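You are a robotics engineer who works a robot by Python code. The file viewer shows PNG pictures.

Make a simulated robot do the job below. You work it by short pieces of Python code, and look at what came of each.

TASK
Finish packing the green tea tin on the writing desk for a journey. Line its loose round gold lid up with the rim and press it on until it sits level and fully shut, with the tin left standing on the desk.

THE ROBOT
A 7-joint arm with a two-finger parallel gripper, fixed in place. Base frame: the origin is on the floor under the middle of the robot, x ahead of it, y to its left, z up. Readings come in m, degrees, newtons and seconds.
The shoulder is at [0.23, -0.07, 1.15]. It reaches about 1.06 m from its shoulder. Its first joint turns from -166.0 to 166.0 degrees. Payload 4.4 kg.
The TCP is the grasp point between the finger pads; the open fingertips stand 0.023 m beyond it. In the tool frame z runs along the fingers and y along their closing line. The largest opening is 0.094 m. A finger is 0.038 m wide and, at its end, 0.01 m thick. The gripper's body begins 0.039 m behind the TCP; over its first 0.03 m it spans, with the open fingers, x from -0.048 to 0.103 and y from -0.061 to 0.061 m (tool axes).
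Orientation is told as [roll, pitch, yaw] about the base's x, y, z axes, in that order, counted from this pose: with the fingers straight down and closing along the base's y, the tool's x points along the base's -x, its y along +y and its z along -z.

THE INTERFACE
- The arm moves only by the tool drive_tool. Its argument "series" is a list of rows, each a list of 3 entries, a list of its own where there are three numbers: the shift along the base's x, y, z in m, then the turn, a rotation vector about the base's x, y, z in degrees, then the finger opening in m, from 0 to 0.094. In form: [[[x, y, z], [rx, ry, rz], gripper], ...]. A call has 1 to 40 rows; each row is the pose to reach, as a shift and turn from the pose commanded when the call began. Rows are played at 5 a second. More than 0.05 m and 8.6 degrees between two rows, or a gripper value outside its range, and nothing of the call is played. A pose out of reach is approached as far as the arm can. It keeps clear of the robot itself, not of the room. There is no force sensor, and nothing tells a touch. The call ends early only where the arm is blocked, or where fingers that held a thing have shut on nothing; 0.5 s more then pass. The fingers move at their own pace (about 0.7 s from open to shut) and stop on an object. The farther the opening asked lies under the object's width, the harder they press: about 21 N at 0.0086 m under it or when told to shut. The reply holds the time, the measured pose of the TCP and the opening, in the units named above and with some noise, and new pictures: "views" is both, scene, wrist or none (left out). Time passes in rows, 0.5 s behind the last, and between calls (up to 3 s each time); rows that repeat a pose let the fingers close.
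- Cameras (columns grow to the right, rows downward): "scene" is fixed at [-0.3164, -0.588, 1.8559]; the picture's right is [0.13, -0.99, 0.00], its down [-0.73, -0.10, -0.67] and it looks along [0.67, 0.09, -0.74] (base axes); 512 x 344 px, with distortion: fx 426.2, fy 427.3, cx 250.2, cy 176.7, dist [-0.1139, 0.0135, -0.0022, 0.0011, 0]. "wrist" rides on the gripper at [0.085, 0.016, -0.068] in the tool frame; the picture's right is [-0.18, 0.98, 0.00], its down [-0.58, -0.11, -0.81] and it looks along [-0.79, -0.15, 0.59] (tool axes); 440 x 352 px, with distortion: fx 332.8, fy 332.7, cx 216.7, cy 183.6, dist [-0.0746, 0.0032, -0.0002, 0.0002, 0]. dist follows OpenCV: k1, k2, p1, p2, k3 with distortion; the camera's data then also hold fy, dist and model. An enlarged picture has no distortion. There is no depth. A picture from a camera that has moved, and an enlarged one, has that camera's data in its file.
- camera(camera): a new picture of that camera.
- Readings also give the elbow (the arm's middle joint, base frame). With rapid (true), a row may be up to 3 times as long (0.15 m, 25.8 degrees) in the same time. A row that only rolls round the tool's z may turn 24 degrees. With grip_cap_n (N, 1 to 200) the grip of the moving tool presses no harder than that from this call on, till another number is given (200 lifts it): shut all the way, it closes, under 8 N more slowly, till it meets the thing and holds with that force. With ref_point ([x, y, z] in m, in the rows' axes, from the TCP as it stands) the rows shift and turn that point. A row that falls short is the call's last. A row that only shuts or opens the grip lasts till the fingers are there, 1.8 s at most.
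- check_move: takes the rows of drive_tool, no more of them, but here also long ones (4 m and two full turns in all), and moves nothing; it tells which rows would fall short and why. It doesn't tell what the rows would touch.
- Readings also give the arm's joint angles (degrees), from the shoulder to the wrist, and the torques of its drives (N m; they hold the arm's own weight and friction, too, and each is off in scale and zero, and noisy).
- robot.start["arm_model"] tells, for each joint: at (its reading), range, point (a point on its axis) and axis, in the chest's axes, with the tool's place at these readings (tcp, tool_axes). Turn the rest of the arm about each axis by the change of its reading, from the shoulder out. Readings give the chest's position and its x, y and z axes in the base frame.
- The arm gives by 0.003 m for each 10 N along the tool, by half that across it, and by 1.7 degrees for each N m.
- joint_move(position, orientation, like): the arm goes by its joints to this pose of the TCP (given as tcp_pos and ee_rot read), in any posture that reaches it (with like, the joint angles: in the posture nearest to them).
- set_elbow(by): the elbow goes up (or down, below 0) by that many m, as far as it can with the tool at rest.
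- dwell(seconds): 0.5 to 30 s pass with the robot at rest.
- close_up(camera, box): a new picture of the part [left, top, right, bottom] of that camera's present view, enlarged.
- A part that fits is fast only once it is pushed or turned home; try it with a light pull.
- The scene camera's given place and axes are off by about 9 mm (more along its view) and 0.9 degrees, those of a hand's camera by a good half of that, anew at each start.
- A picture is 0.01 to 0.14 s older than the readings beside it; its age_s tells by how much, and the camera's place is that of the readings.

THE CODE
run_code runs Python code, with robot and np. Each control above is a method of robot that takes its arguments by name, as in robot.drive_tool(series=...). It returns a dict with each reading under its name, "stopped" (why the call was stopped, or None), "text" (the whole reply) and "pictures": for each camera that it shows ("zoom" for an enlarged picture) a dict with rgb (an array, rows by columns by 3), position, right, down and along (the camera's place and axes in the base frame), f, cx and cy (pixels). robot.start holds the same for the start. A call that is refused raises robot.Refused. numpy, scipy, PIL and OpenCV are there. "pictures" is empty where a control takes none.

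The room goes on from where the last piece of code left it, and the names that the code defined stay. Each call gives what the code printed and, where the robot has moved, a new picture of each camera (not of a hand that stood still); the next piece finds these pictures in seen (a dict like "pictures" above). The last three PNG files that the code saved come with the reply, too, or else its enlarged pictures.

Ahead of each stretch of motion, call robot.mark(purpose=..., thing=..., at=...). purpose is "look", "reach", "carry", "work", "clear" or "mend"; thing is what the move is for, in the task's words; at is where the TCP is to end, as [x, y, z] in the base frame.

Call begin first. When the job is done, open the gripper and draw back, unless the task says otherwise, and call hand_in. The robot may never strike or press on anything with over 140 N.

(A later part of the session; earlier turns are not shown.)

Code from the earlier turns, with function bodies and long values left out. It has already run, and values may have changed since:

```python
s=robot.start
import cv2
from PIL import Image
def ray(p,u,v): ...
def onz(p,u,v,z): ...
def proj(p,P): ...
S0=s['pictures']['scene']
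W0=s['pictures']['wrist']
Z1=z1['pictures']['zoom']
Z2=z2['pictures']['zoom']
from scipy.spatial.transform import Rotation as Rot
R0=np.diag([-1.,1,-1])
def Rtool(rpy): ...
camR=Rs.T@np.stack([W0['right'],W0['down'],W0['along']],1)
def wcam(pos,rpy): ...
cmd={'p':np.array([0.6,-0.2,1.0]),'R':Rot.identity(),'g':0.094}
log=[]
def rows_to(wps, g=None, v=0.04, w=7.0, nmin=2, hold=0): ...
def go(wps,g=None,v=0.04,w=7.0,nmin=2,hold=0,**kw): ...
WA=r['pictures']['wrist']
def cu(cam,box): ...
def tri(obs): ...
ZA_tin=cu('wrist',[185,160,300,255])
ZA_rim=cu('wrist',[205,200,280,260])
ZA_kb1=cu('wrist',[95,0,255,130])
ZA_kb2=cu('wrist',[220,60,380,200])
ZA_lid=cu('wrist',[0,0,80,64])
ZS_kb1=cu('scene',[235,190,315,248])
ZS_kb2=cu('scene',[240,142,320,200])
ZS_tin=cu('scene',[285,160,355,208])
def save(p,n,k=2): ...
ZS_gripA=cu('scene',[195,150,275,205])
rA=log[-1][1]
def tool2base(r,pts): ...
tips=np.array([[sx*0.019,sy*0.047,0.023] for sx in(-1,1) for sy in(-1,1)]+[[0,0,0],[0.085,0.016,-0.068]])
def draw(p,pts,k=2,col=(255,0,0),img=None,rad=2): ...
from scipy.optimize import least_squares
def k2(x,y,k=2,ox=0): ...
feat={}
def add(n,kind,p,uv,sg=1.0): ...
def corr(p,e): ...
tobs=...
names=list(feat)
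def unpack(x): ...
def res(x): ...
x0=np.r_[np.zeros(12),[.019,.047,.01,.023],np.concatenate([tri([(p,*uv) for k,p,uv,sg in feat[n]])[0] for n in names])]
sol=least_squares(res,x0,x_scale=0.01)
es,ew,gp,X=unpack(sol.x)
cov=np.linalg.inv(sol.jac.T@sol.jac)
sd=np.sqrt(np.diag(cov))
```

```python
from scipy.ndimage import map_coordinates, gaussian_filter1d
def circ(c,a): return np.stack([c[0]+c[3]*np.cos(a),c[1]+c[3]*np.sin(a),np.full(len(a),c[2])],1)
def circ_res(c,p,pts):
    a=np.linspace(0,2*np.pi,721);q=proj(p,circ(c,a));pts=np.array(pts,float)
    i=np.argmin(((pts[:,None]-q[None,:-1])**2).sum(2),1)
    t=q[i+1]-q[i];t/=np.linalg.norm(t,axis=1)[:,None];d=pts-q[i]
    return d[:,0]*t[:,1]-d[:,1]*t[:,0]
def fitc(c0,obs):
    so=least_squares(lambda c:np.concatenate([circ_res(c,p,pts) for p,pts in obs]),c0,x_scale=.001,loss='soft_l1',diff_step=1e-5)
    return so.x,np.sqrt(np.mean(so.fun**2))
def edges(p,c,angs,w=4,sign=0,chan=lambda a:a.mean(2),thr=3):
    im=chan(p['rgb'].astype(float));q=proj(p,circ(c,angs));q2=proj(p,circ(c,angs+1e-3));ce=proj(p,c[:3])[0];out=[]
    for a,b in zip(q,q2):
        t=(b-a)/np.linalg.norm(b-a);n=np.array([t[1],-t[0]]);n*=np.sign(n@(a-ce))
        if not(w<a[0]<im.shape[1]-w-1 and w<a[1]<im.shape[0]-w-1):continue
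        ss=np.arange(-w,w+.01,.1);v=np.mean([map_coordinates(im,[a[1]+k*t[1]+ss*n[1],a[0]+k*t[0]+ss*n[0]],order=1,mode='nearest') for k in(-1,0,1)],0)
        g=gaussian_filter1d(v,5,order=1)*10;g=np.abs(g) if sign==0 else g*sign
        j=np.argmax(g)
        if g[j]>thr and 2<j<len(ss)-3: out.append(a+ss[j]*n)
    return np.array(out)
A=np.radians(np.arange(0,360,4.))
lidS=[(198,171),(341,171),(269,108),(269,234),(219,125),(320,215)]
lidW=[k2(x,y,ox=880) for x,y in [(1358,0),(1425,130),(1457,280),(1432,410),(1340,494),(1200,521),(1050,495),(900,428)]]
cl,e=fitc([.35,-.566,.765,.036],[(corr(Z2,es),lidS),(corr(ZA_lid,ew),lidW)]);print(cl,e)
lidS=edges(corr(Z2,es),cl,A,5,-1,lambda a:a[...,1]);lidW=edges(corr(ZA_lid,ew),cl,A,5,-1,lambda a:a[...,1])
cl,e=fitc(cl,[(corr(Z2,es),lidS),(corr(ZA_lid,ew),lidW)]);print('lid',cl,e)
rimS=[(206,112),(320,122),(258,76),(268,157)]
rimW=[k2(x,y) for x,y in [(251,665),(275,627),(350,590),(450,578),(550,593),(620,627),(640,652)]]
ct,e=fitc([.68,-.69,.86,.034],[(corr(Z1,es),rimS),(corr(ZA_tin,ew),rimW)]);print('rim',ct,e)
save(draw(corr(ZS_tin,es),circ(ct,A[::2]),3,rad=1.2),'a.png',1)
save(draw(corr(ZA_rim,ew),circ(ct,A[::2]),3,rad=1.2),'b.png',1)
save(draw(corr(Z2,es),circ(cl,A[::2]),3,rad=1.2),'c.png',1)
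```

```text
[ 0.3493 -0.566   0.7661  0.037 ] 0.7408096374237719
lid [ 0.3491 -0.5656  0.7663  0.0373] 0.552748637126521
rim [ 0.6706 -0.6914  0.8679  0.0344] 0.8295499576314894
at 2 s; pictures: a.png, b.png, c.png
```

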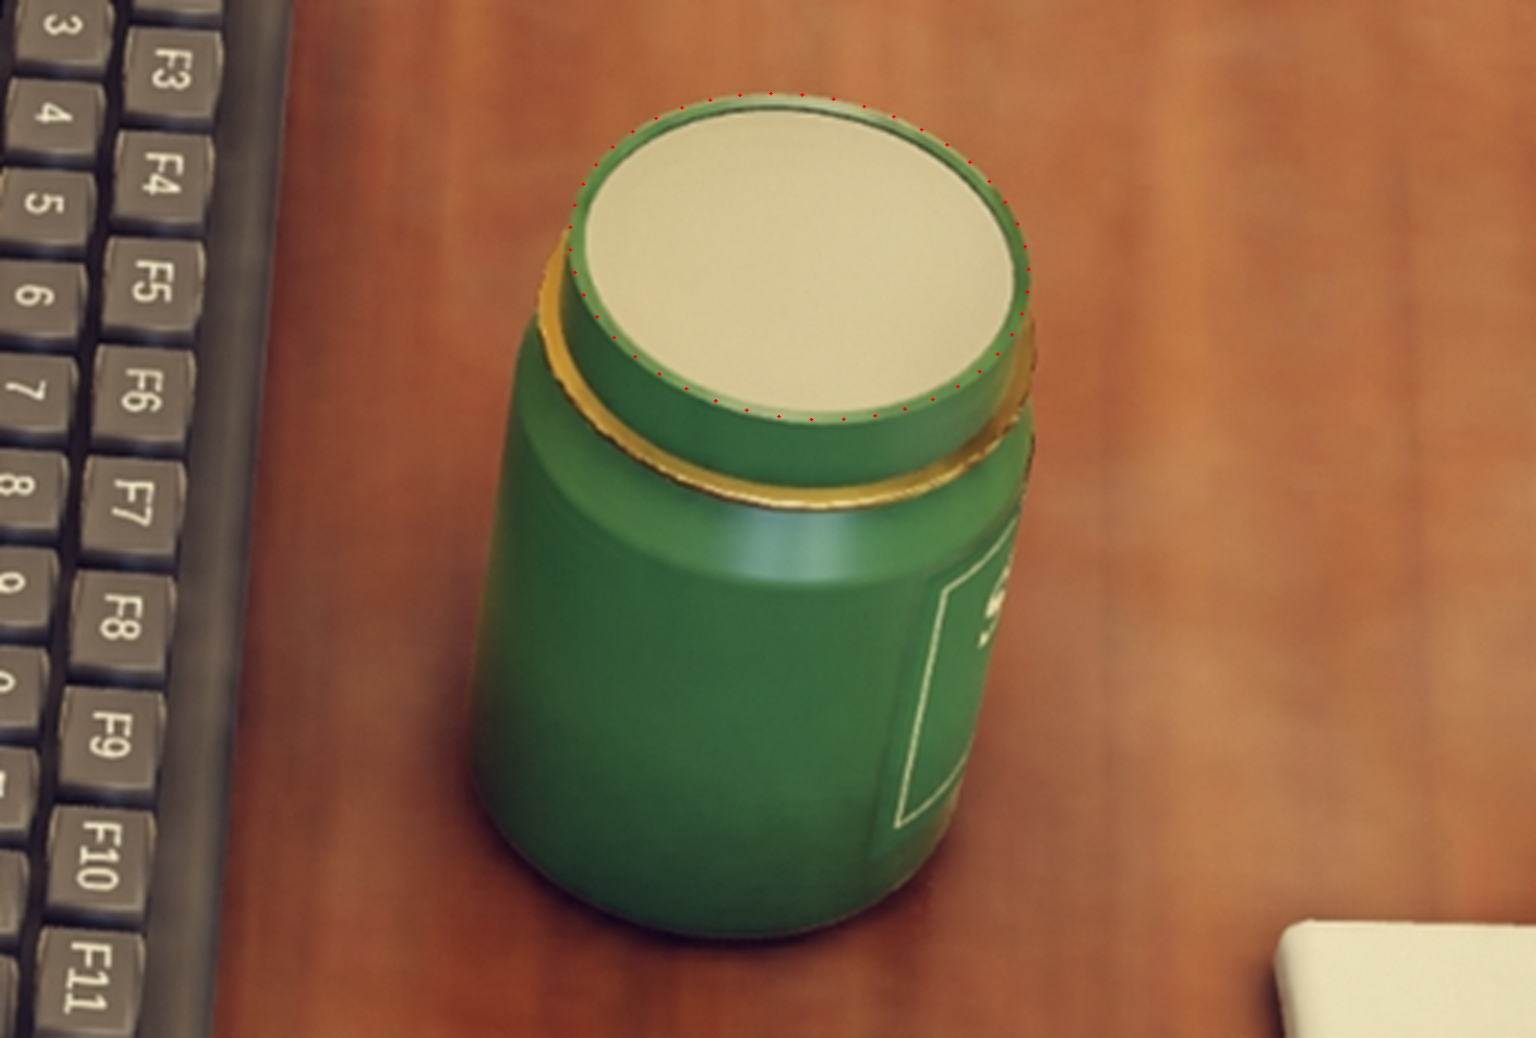

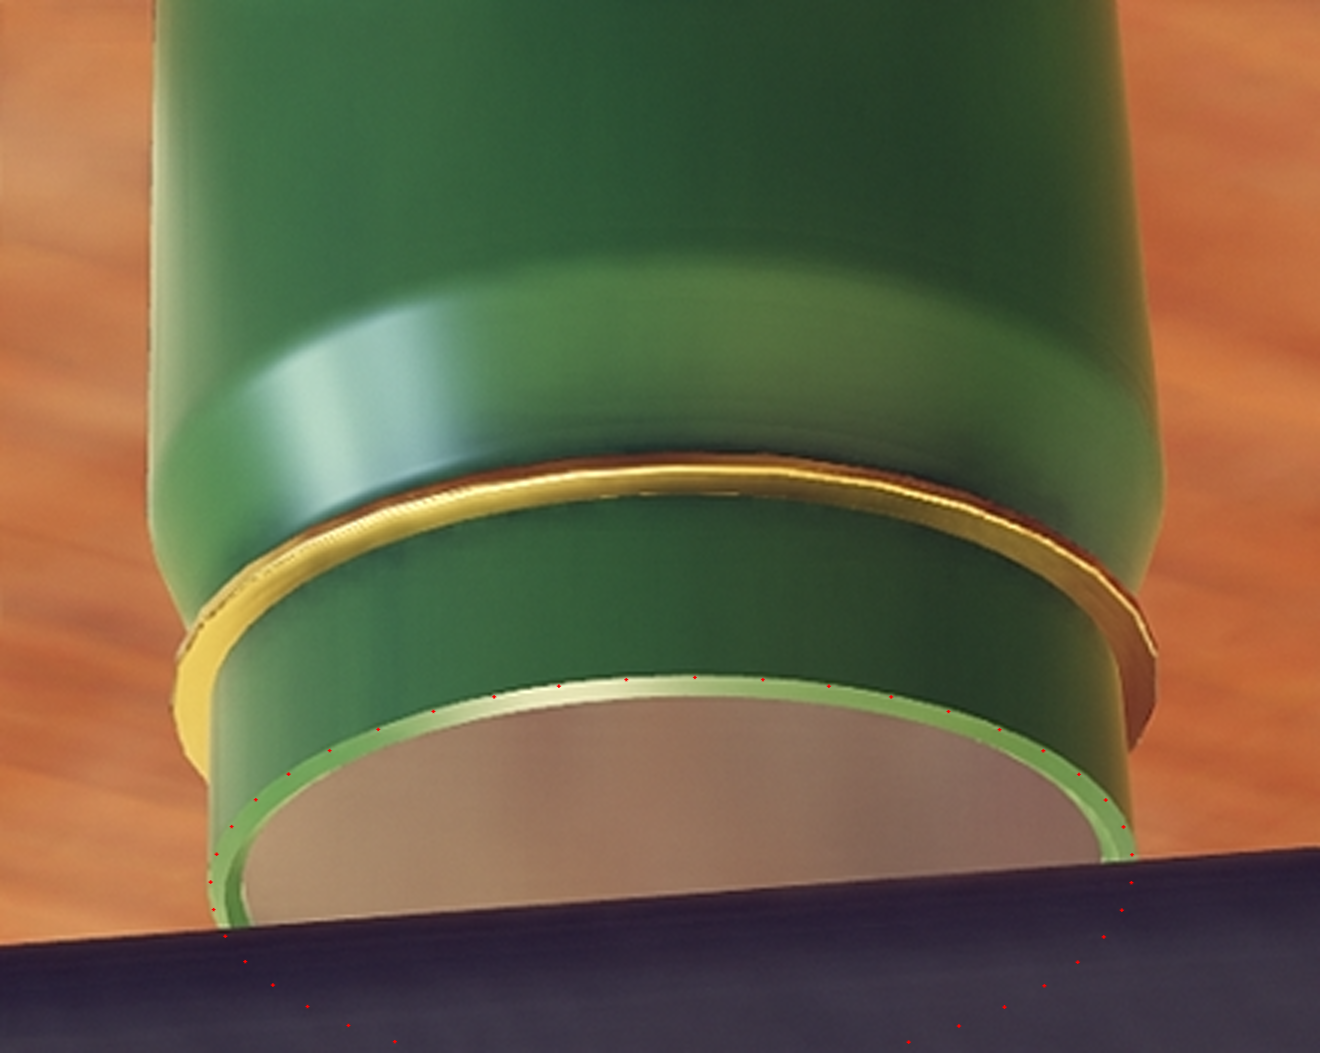

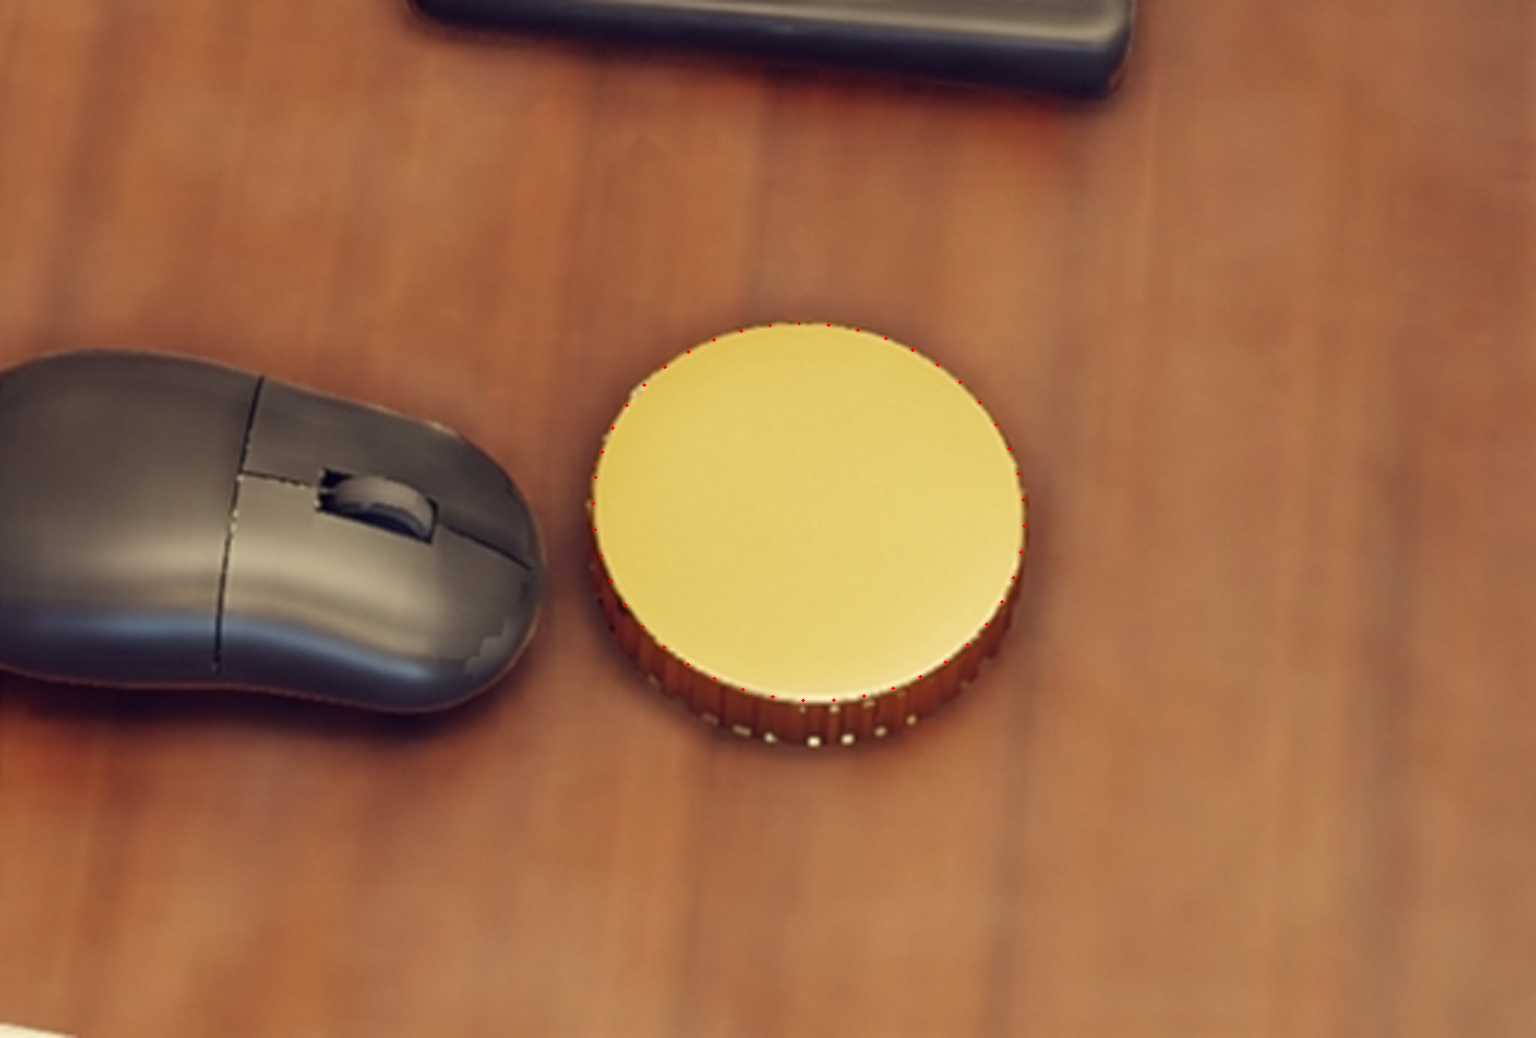

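```python
robot.mark(purpose='reach',thing='gold lid',at=[0.349,-0.566,0.776])
rB=go([([0.372,-0.545,0.875],[0,0,-84]),([0.349,-0.5656,0.812],[0,0,-90])],views='both')
WB=rB['pictures']['wrist'];SB=rB['pictures']['scene']
ZB=cu('wrist',[110,0,320,168])
ZS_gripB=cu('scene',[225,215,320,290])
```

```text
time: 5.4
tcp_pos: [0.3479, -0.5684, 0.8123]
ee_rot: [0.0, 0.0, -90.1]
width: 0.0942
joint angles: [71.9, 54.0, -5.7, 116.9, 27.2, 10.2, -12.1]
joint torques: [3.94, -40.84, -0.9, -1.4, -0.47, 0.17, -0.31]
elbow: [0.3506, -0.4536, 1.3952]
joints allow a turn about the tool's z of: [220.0, -250.0]
chest position: [0.2303, -0.0021, 1.1485]
chest axes: [[1.0, -0.0001, -0.001], [0.0001, 1.0, 0.0013], [0.001, -0.0013, 1.0]]
at 5 s; pictures: scene, wrist, 023_zoom.png, 024_zoom.png
```

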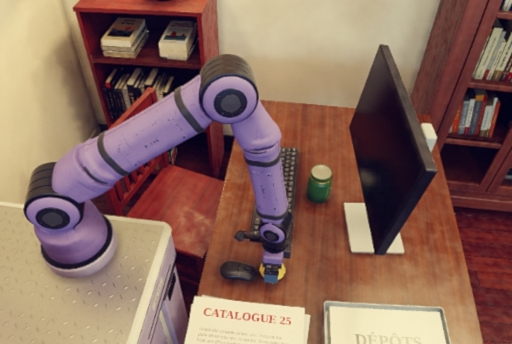

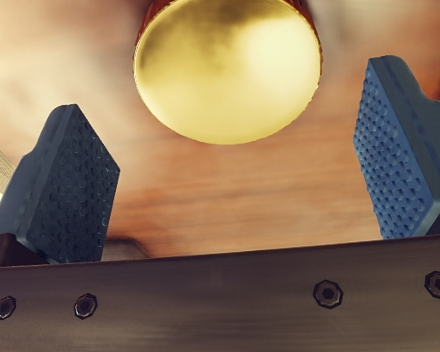

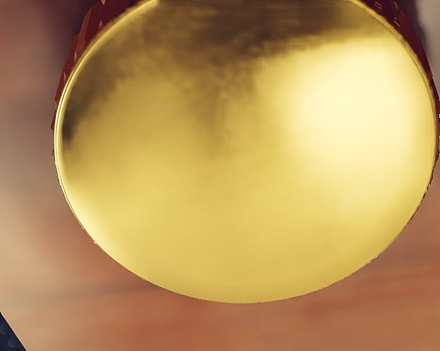

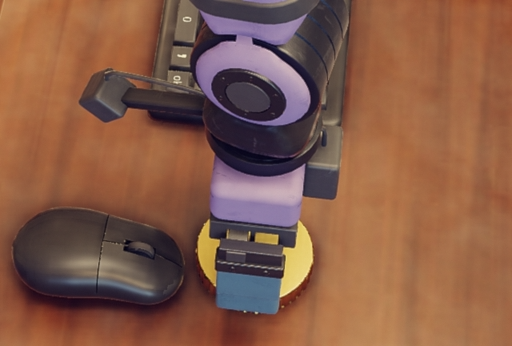

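```python
def tcp_from_cam(p):
    C=np.stack([p['right'],p['down'],p['along']],1);R=C@camR.T
    return p['position']-R@np.array([.085,.016,-.068]),Rot.from_matrix(R@R0.T).as_euler('xyz',degrees=True)
for p,r in((W0,s),(WA,rA),(WB,rB)):print(tcp_from_cam(p),r['tcp_pos'],r['ee_rot'])
ZB=cu('wrist',[120,0,335,172]);print(tcp_from_cam(ZB))
ZS_gripB=cu('scene',[232,240,312,295])
save(draw(corr(ZB,ew),circ(cl,A[::2]),3,rad=1.5),'a.png',1)
tips=np.array([[sx*gp[0],sy*(gp[1]+o*gp[2]),gp[3]] for sx in(-1,1) for sy in(-1,1) for o in (0,1)])
save(draw(corr(ZS_gripB,es),tool2base(rB,tips),3),'b.png',1)
```

```text
(array([ 0.5998, -0.1999,  1.0012]), array([ 0.1,  0.1, -0.1])) [0.5996, -0.2016, 1.0001] [0.1, 0.1, -0.1]
(array([ 0.4879, -0.4304,  0.9912]), array([  0.0148,   0.1989, -50.0409])) [0.4877, -0.4297, 0.9898] [-0.1, 0.1, -50.1]
(array([ 0.3481, -0.567 ,  0.8123]), array([  0.1243,  -0.0518, -90.0443])) [0.3479, -0.5684, 0.8123] [0.0, 0.0, -90.1]
(array([ 0.3481, -0.567 ,  0.8123]), array([  0.1243,  -0.0518, -90.0443]))
at 5 s; pictures: a.png, b.png
```

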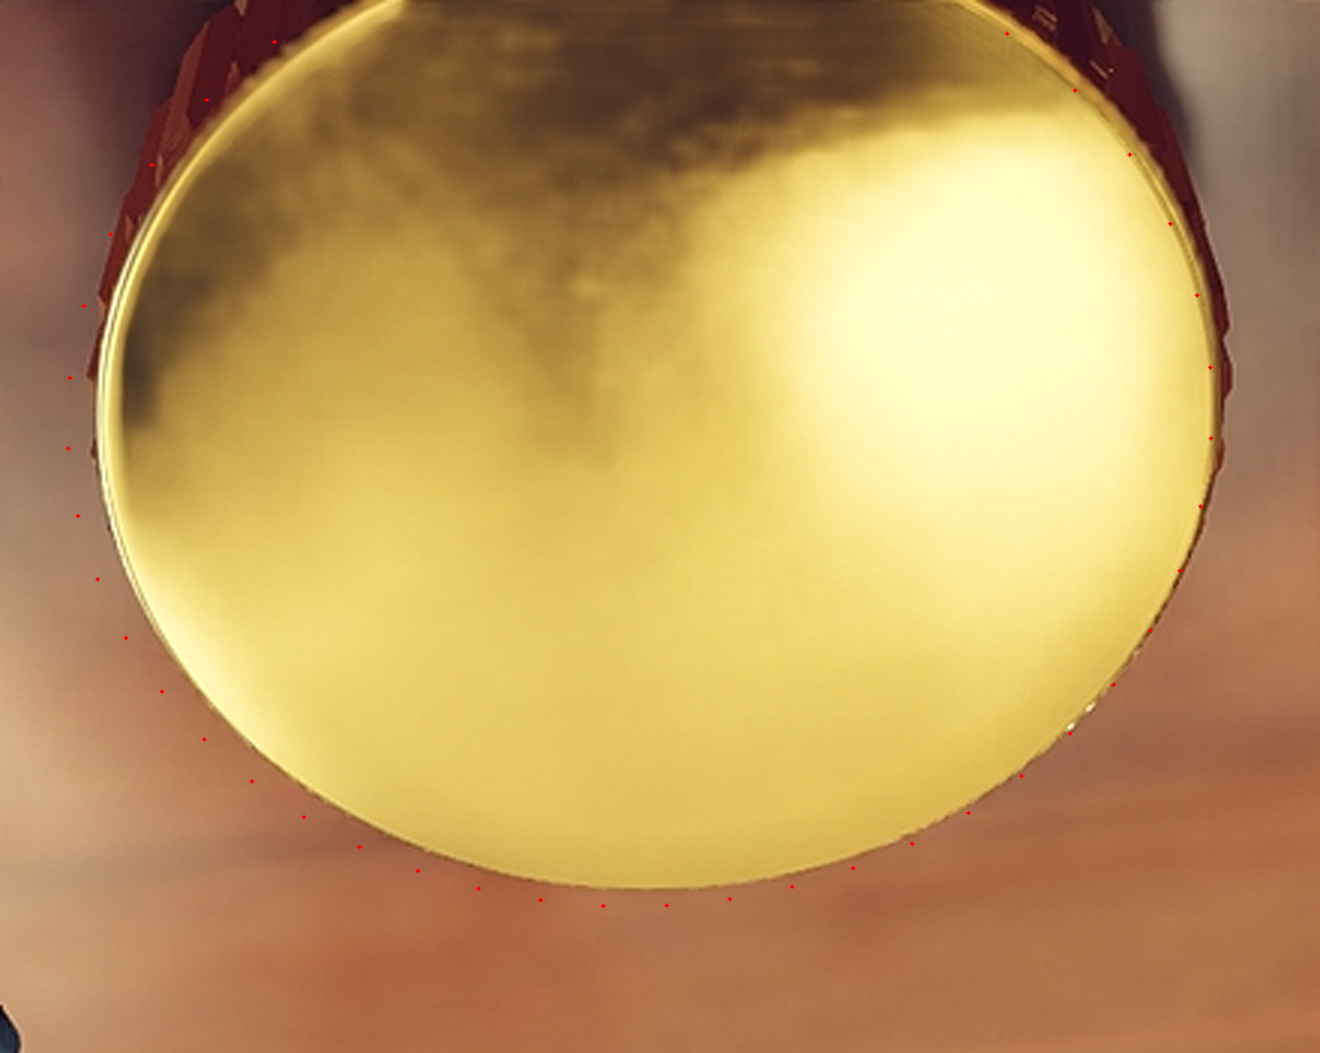

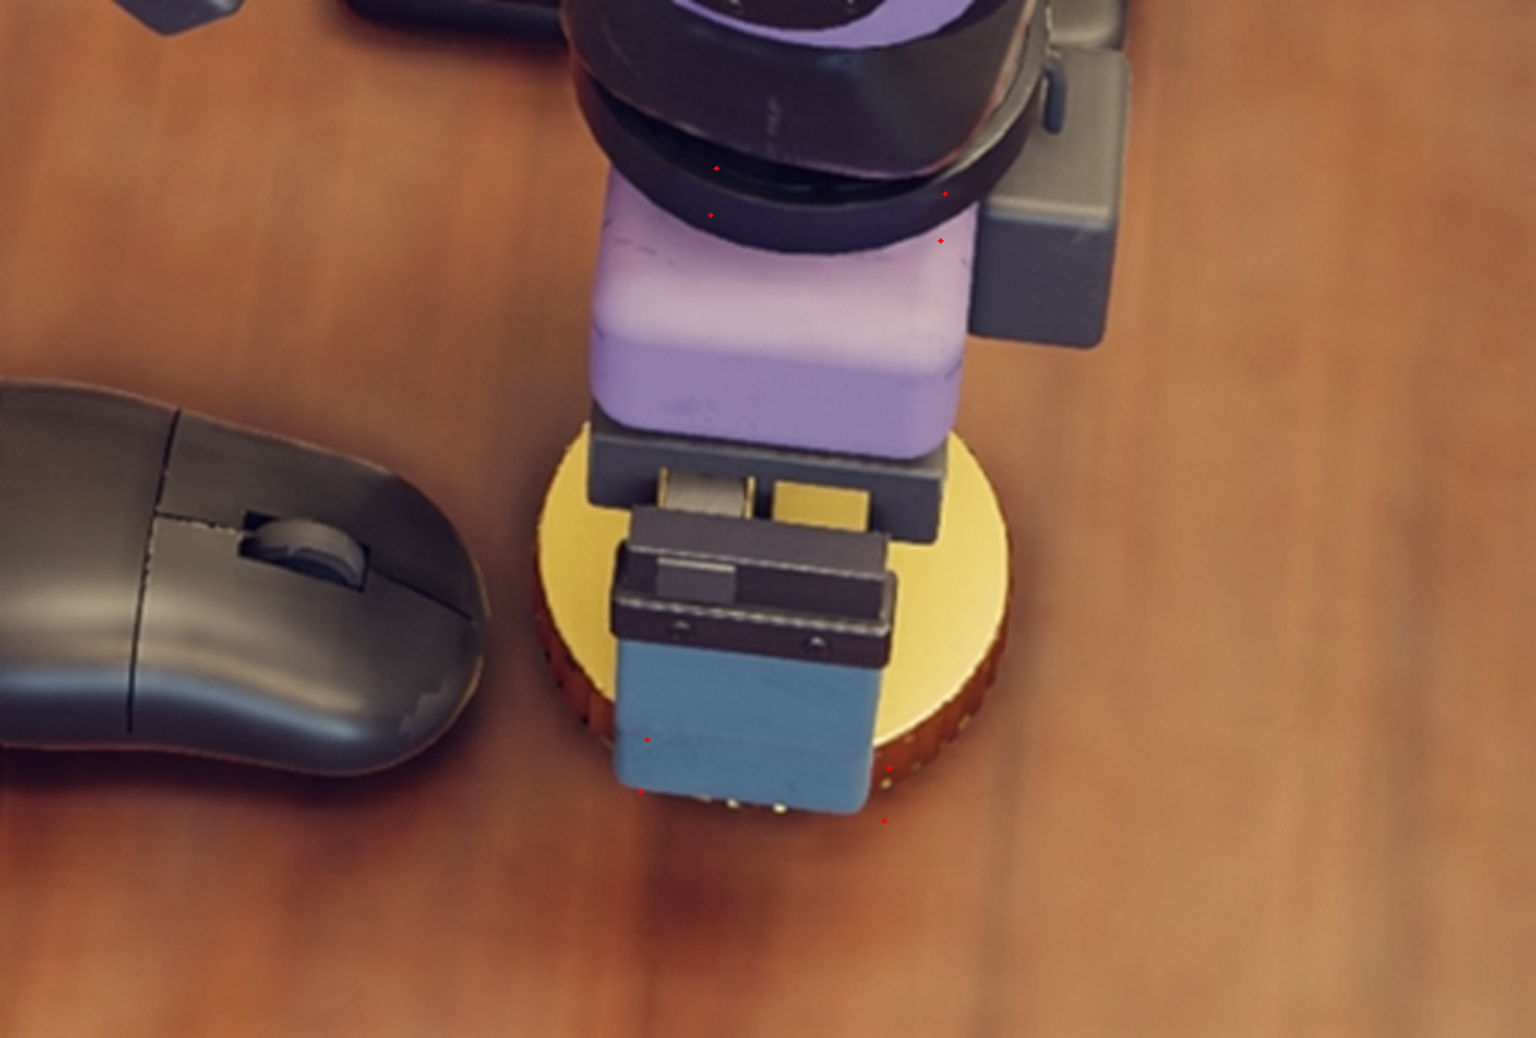

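```python
U,_,Vt=np.linalg.svd(camR);camRo=U@Vt;camT0=np.array([.085,.016,-.068])
stops={}
def addstop(n,r,p):
    a,b=tcp_from_cam(p);stops[n]=((a+np.array(r['tcp_pos']))/2,(b+np.array(r['ee_rot']))/2,p['position'].copy())
addstop('0',s,W0);addstop('A',rA,WA);addstop('B',rB,WB)
def stop_of(p): return min(stops,key=lambda n:np.linalg.norm(stops[n][2]-p['position']))
def pose(n,D): 
    d=D['st'+n];return stops[n][0]+d[:3],Rot.from_rotvec(d[3:]).as_matrix()@Rtool(stops[n][1])
def cam(p,D,n=None):
    if p['position'][2]>1.8: return corr(p,D['es'])
    t,R=pose(n or stop_of(p),D);C=R@camRo
    q=dict(p);q.update(position=t+R@camT0,right=C[:,0],down=C[:,1],along=C[:,2]);return corr(q,D['ew'])
T=[(p,'A',sg3,uv,sg) for k,p,r,sg3,uv,sg in tobs]+[(ZS_gripB,'B',(1,-1,1),k2(618,786,3),2),(ZS_gripB,'B',(-1,-1,1),k2(863,815,3),2)]
lidB=[k2(x,y,3) for x,y in [(350,0),(200,130),(112,300),(97,420),(130,590),(250,748),(430,850),(650,888),(900,840),(1100,690),(1200,510),(1220,390),(1190,220),(1090,80),(990,0)]]
cb,e=fitc(cl,[(corr(ZB,ew),lidB),(corr(Z2,es),lidS[::10])]);print(cb,e)
rimS=edges(corr(ZS_tin,es),ct,np.radians(np.arange(-85,86,8.)),3,1,lambda a:a[...,0]-a[...,1],2)
rimS=np.vstack([rimS,[k2(x,y,3) for x,y in [(820,423),(715,403),(933,402),(634,358),(998,357)]]])
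rimW=edges(corr(ZA_rim,ew),ct,np.radians(np.arange(50,200,8.)),3,-1,lambda a:a[...,1])
rimW=np.vstack([rimW,[k2(209,890,3),k2(1136,850,3)]])
C=[('lid',Z2,lidS[::6],1.),('lid',ZA_lid,lidW[::4],1.5),('lid',ZB,lidB,1.),('rim',ZS_tin,rimS,1.),('rim',ZA_rim,rimW,1.)]
D={'es':es,'ew':ew,'gp':gp,'lid':cl,'rim':ct,**{'st'+n:np.zeros(6) for n in stops},**{'f'+n:P for n,P in zip(names,X)}}
extra=[]
def solve(D):
    keys=list(D);idx=np.cumsum([0]+[len(D[k]) for k in keys])
    up=lambda x:{k:x[a:b] for k,a,b in zip(keys,idx,idx[1:])}
    def f(x):
        D=up(x);o=[];cc={}
        def c(p):
            if id(p) not in cc: cc[id(p)]=cam(p,D)
            return cc[id(p)]
        for n in feat:
            for k,p,uv,sg in feat[n]: o+=list((proj(c(p),D['f'+n])[0]-uv)/sg)
        for n,p,pts,sg in C: o+=list(circ_res(D[n],c(p),pts)/sg)
        for fn in extra: o+=list(fn(D,c))
        g=D['gp']
        for p,n,(sx,sy,ou),uv,sg in T:
            t,R=pose(n,D);o+=list((proj(c(p),t+R@[sx*g[0],sy*(g[1]+ou*g[2]),g[3]])[0]-uv)/sg)
        o+=list(D['es']/[.007,.007,.012,.014,.014,.014])+list(D['ew']/[.004,.004,.006,.008,.008,.008])+list((g-[.019,.047,.01,.023])/[.001,.0015,.002,.0007])
        for n in stops:o+=list(D['st'+n]/([.0008]*3+[.002]*3))
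        return np.array(o)
    so=least_squares(f,np.concatenate([D[k] for k in keys]),x_scale=.01,max_nfev=12)
    return up(so.x),up(np.sqrt(np.diag(np.linalg.inv(so.jac.T@so.jac)))),so
def proj(p,P):
    P=np.atleast_2d(P)-p['position'];z=P@p['along'];x=P@p['right']/z;y=P@p['down']/z
    if 'dist' in p:
        k1,kk,p1,p2,k3=p['dist'];r2=x*x+y*y;m=1+k1*r2+kk*r2**2+k3*r2**3
        x,y=x*m+2*p1*x*y+p2*(r2+2*x*x),y*m+p1*(r2+2*y*y)+2*p2*x*y
    return np.stack([p['f']*x+p['cx'],p.get('fy',p['f'])*y+p['cy']],1)
D,SD,so=solve(D);print(so.cost,len(so.fun))
for k in D:
    if k[0]!='f' or k in('fmb','fdc'):print(k,D[k],SD[k])
print(pose('B',D)[0])
L=D['lid']
a=draw(cam(ZB,D),circ(L,A[::2]),3,rad=1.5)
for dz,col in((.014,(0,255,0)),(.018,(0,0,255))):
    a=draw(cam(ZB,D),circ(L+[0,0,-dz,.0005],A),3,col,a,1.5)
save(a,'a.png',1)
a=draw(cam(Z2,D),circ(L,A[::2]),3,rad=1.2)
for dz,col in((.014,(0,255,0)),(.018,(0,0,255))):
    a=draw(cam(Z2,D),circ(L+[0,0,-dz,.0005],A),3,col,a,1.2)
save(a[250:850,500:1150],'b.png',2)
```

```text
[ 0.3503 -0.5659  0.7645  0.037 ] 0.7759737582869234
12.998151459898054 242
es [ 0.0003 -0.0007 -0.0086  0.0249 -0.001  -0.0041] [0.0046 0.0037 0.0053 0.0029 0.0039 0.0033]
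ew [-0.0023 -0.0004  0.0044  0.0019 -0.0001 -0.0017] [0.0006 0.0008 0.001  0.0034 0.0038 0.0031]
gp [0.0186 0.0477 0.0091 0.023 ] [0.0003 0.0005 0.0009 0.0007]
lid [ 0.3496 -0.5679  0.7647  0.0375] [0.0008 0.0009 0.0013 0.0002]
rim [ 0.6732 -0.6935  0.8676  0.0348] [0.0016 0.0018 0.0016 0.0002]
st0 [ 0.      0.      0.      0.     -0.0001  0.0001] [0.0008 0.0008 0.0008 0.002  0.002  0.002 ]
stA [ 0.0002 -0.0003 -0.0002 -0.0006  0.0006  0.0002] [0.0007 0.0007 0.0007 0.0019 0.0019 0.0019]
stB [-0.0002  0.0003  0.0002  0.0003 -0.0007  0.    ] [0.0007 0.0007 0.0007 0.0019 0.0019 0.002 ]
fmb [ 0.645  -0.7839  0.7549] [0.0026 0.0031 0.0031]
fdc [ 1.1998 -0.3618  0.7458] [0.017  0.0047 0.0111]
[ 0.3478 -0.5674  0.8125]
at 5 s; pictures: a.png, b.png
```

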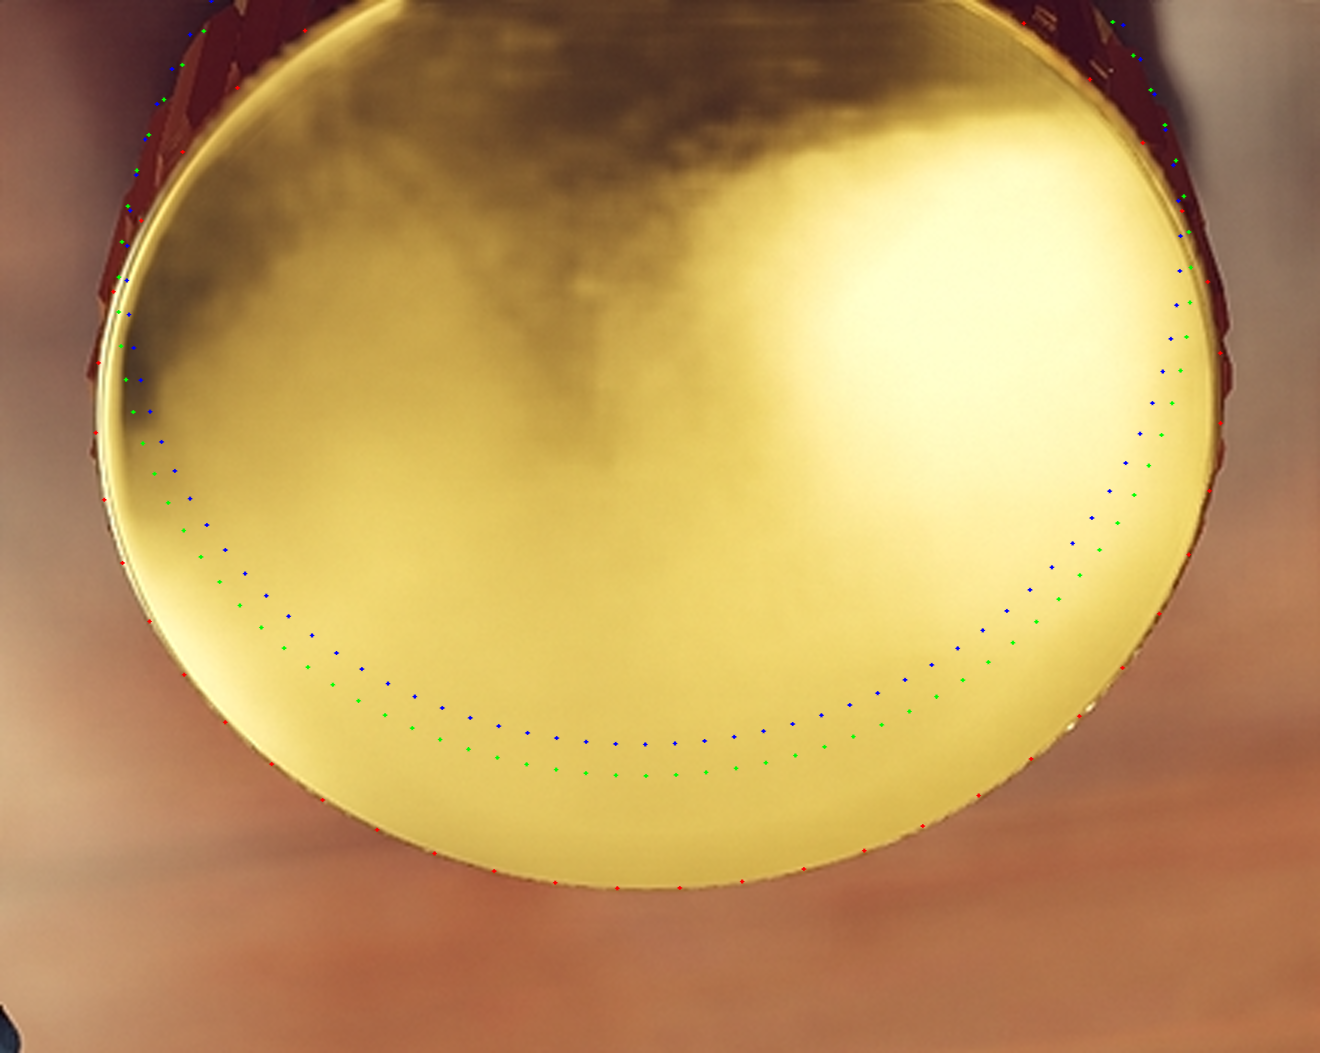

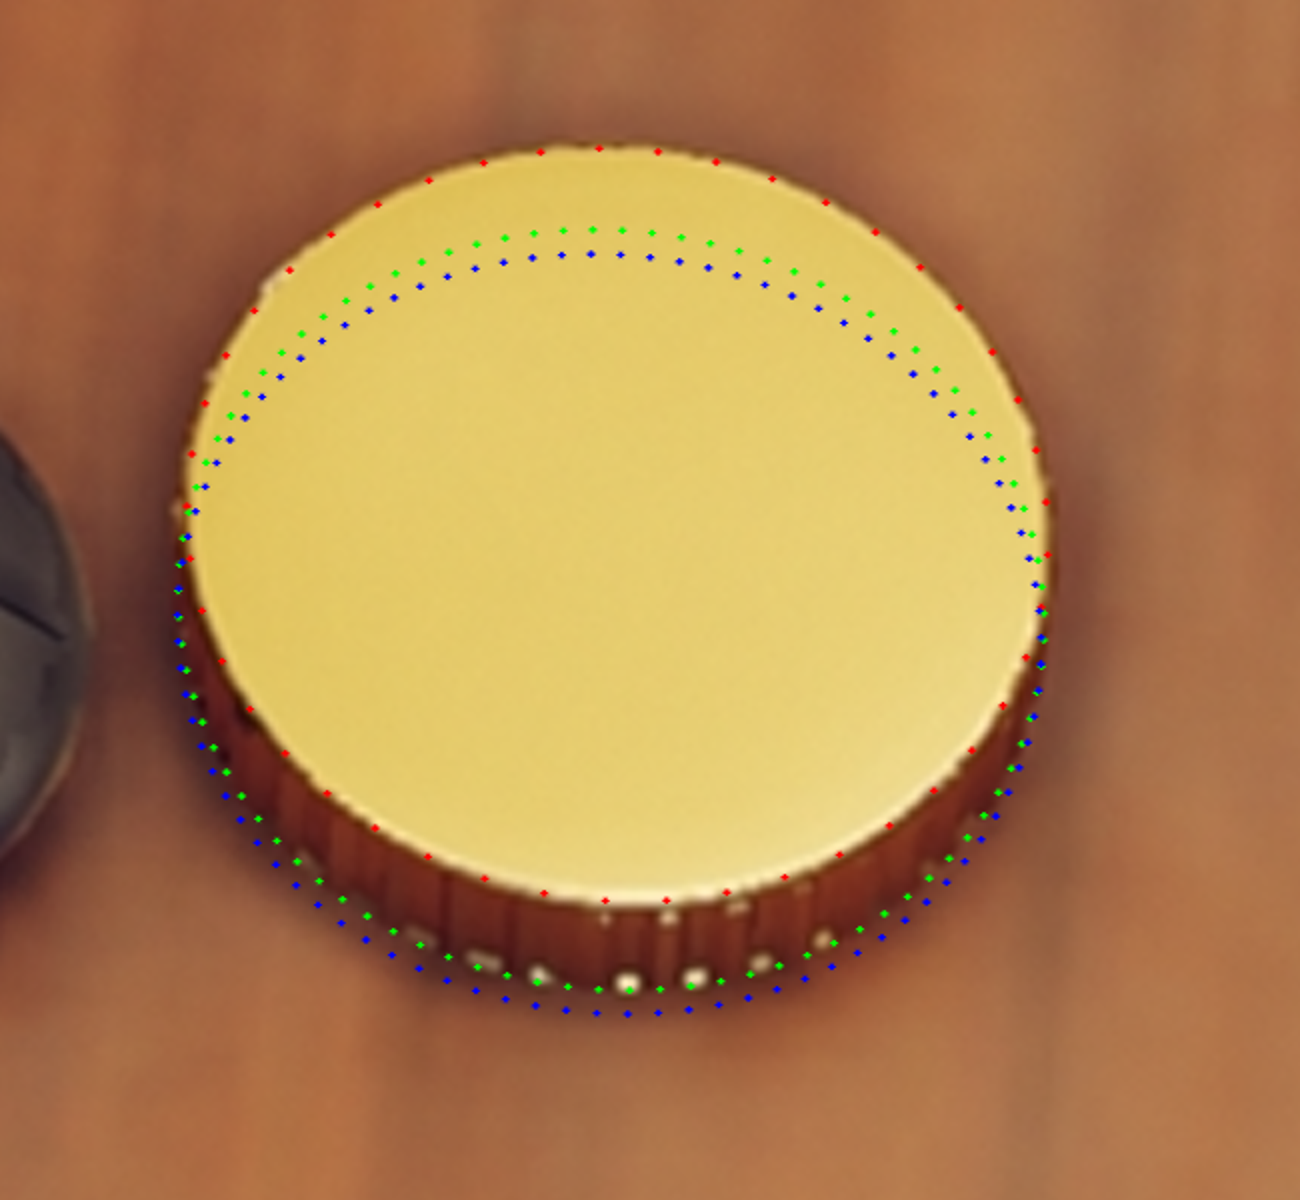

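```python
robot.mark(purpose='reach',thing='gold lid',at=[0.3496,-0.568,0.775])
tg=cmd['p']+[0.0016,-0.0004,-0.0375]
rows,g=rows_to([(tg,[0,0,-90])],v=0.014)
rows.append([rows[-1][0],rows[-1][1],0.0])
rC=robot.drive_tool(series=rows,views='both');cmd.update(p=tg,g=0.0);log.append((dict(cmd),rC));print(rC['text'])
WC=rC['pictures']['wrist']
ZC=cu('wrist',[80,30,360,250]);ZS_gripC=cu('scene',[232,240,312,295])
save(ZC,'a.png',3);save(ZS_gripC,'b.png',3)
```

```text
time: 7.5
tcp_pos: [0.3493, -0.5671, 0.7755]
ee_rot: [-0.2, 0.2, -90.0]
width: 0.0745
joint angles: [72.9, 58.5, -4.2, 114.7, 27.4, 7.8, -12.3]
joint torques: [2.03, -40.76, -0.88, -1.72, -0.42, -0.02, -0.28]
elbow: [0.3489, -0.4714, 1.3585]
joints allow a turn about the tool's z of: [230.0, -250.0]
chest position: [0.2303, -0.0021, 1.1485]
chest axes: [[1.0, 0.0, -0.001], [0.0, 1.0, 0.0013], [0.001, -0.0013, 1.0]]
at 8 s; pictures: scene, wrist, a.png, b.png
```

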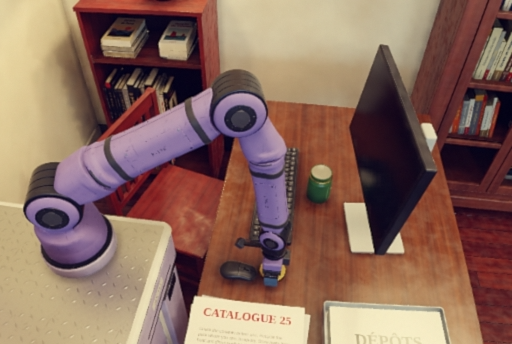

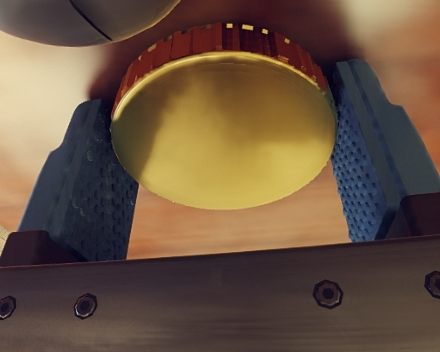

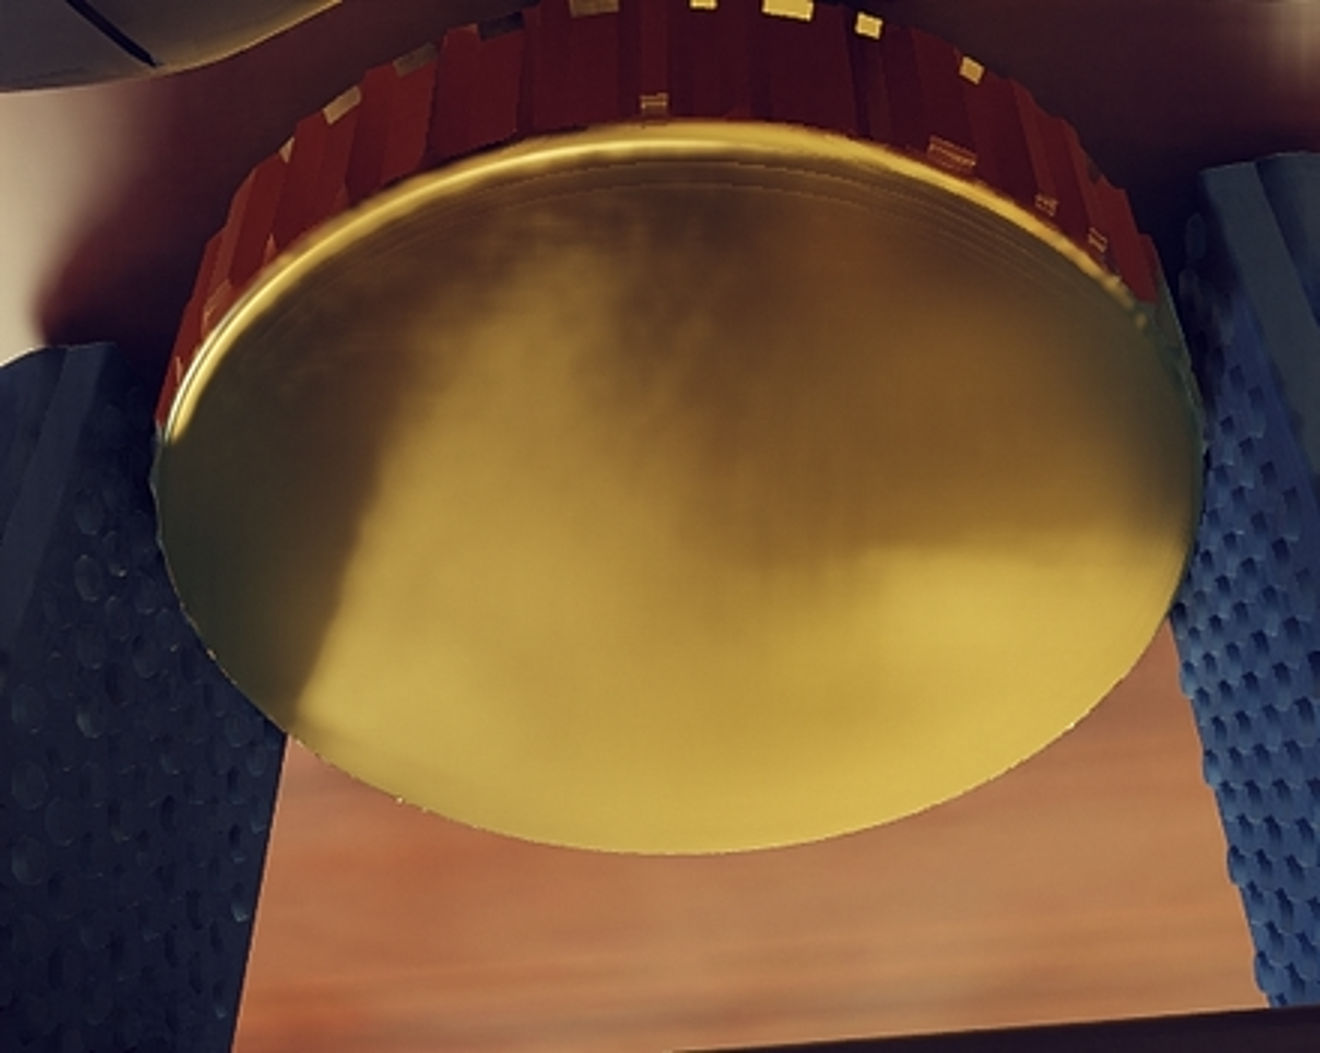

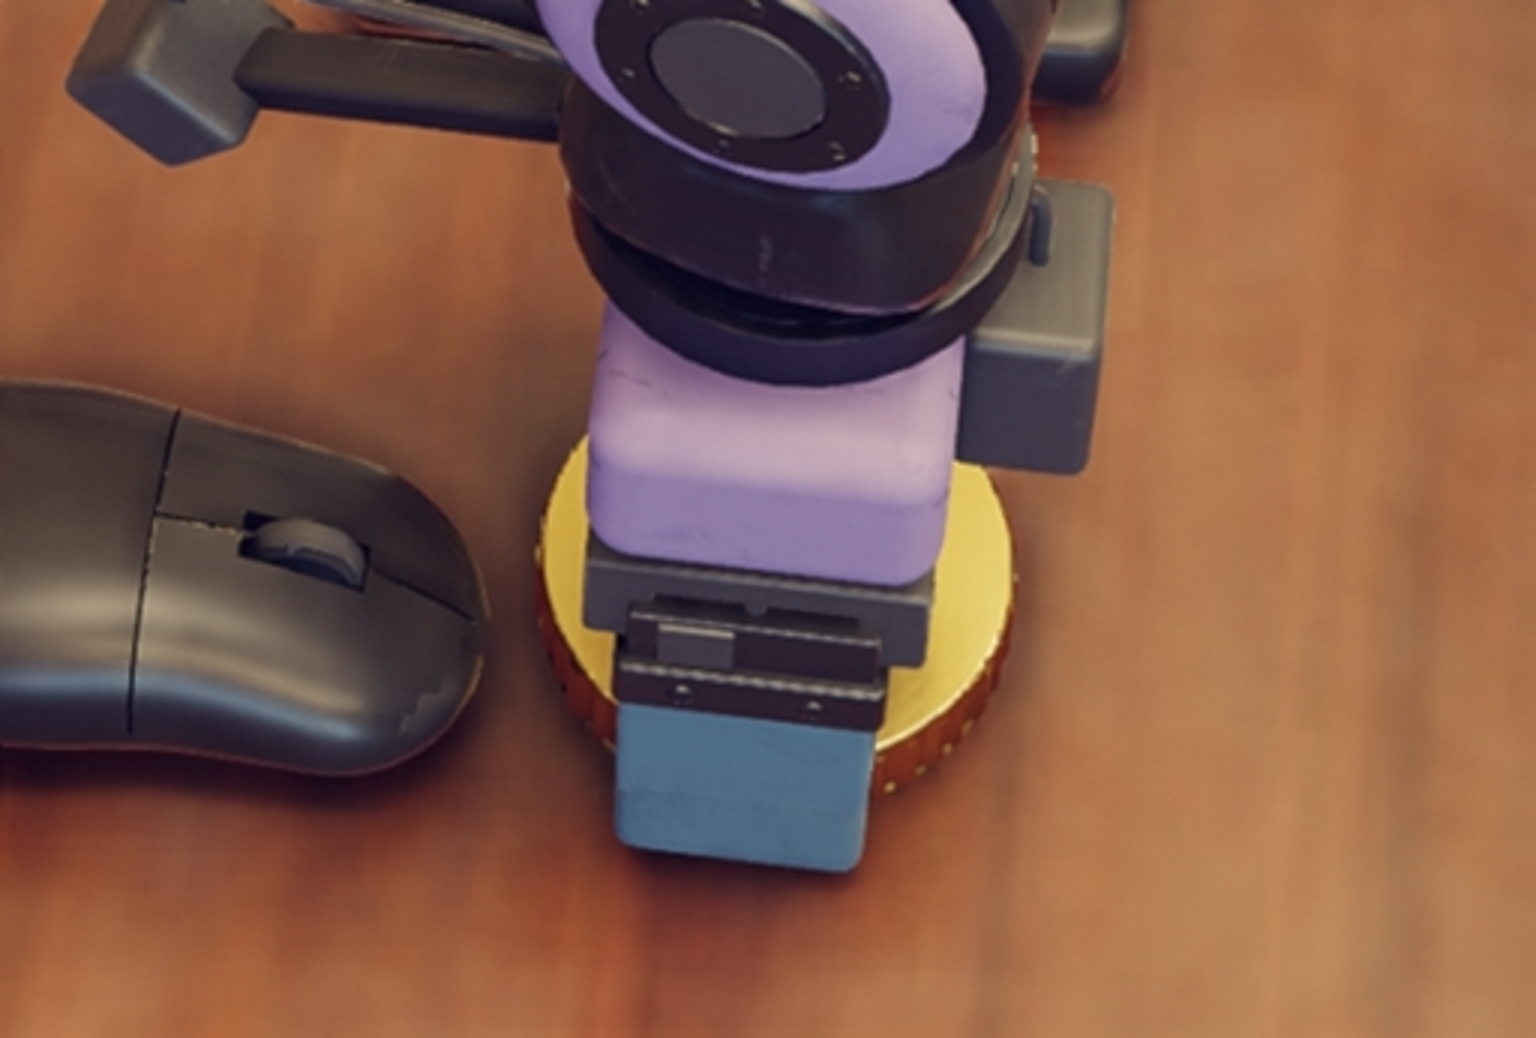

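```python
addstop('C',rC,WC);D['stC']=np.zeros(6)
lidC=[k2(x,y,3) for x,y in [(690,121),(520,137),(400,185),(270,265),(190,365),(160,520),(215,655),(330,765),(480,828),(680,854),(880,825),(1050,738),(1165,612),(1200,480),(1080,255),(960,180),(830,133)]]
t,R=pose('C',D)
so_=least_squares(lambda c:circ_res(np.r_[c,D['lid'][3]],cam(ZC,D),lidC),D['lid'][:3],x_scale=.001)
off=so_.x-t;print('lid top rel tcp',off,np.std(so_.fun),t,cmd['p'])
hover=np.r_[D['rim'][:2]-off[:2],0.909]
robot.mark(purpose='carry',thing='gold lid',at=hover.round(4).tolist())
tg=hover+(cmd['p']-t)*[1,1,0]
rD=go([(cmd['p']+[0.004,-0.002,0.05],[0,0,-90]),([0.43,-0.598,0.905],[0,0,-90]),([0.60,-0.665,0.935],[0,0,-90]),(tg,[0,0,-90])],views='both',v=0.036)
WD=rD['pictures']['wrist']
ZD=cu('wrist',[80,0,360,224]);ZD2=cu('wrist',[140,0,320,100]);ZS_D=cu('scene',[280,140,365,205])
save(ZD,'a.png',3);save(ZD2,'b.png',3);save(ZS_D,'c.png',3)
```

```text
lid top rel tcp [-0.0003 -0.0015 -0.011 ] 0.8040057844332829 [ 0.3487 -0.5663  0.7758] [ 0.3506 -0.566   0.7745]
time: 11.3
tcp_pos: [0.6747, -0.694, 0.9095]
ee_rot: [-0.2, 0.1, -90.0]
width: 0.0742
joint angles: [43.8, 63.3, -19.9, 70.6, 23.4, 50.1, 21.4]
joint torques: [3.69, -51.37, -3.66, -6.36, -0.39, 0.08, -0.4]
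elbow: [0.534, -0.3805, 1.3255]
joints allow a turn about the tool's z of: [170.0, -240.0]
chest position: [0.2308, -0.0021, 1.1484]
chest axes: [[1.0, 0.0, -0.0014], [0.0, 1.0, 0.0013], [0.0014, -0.0013, 1.0]]
at 11 s; pictures: scene, wrist, a.png, b.png, c.png
```

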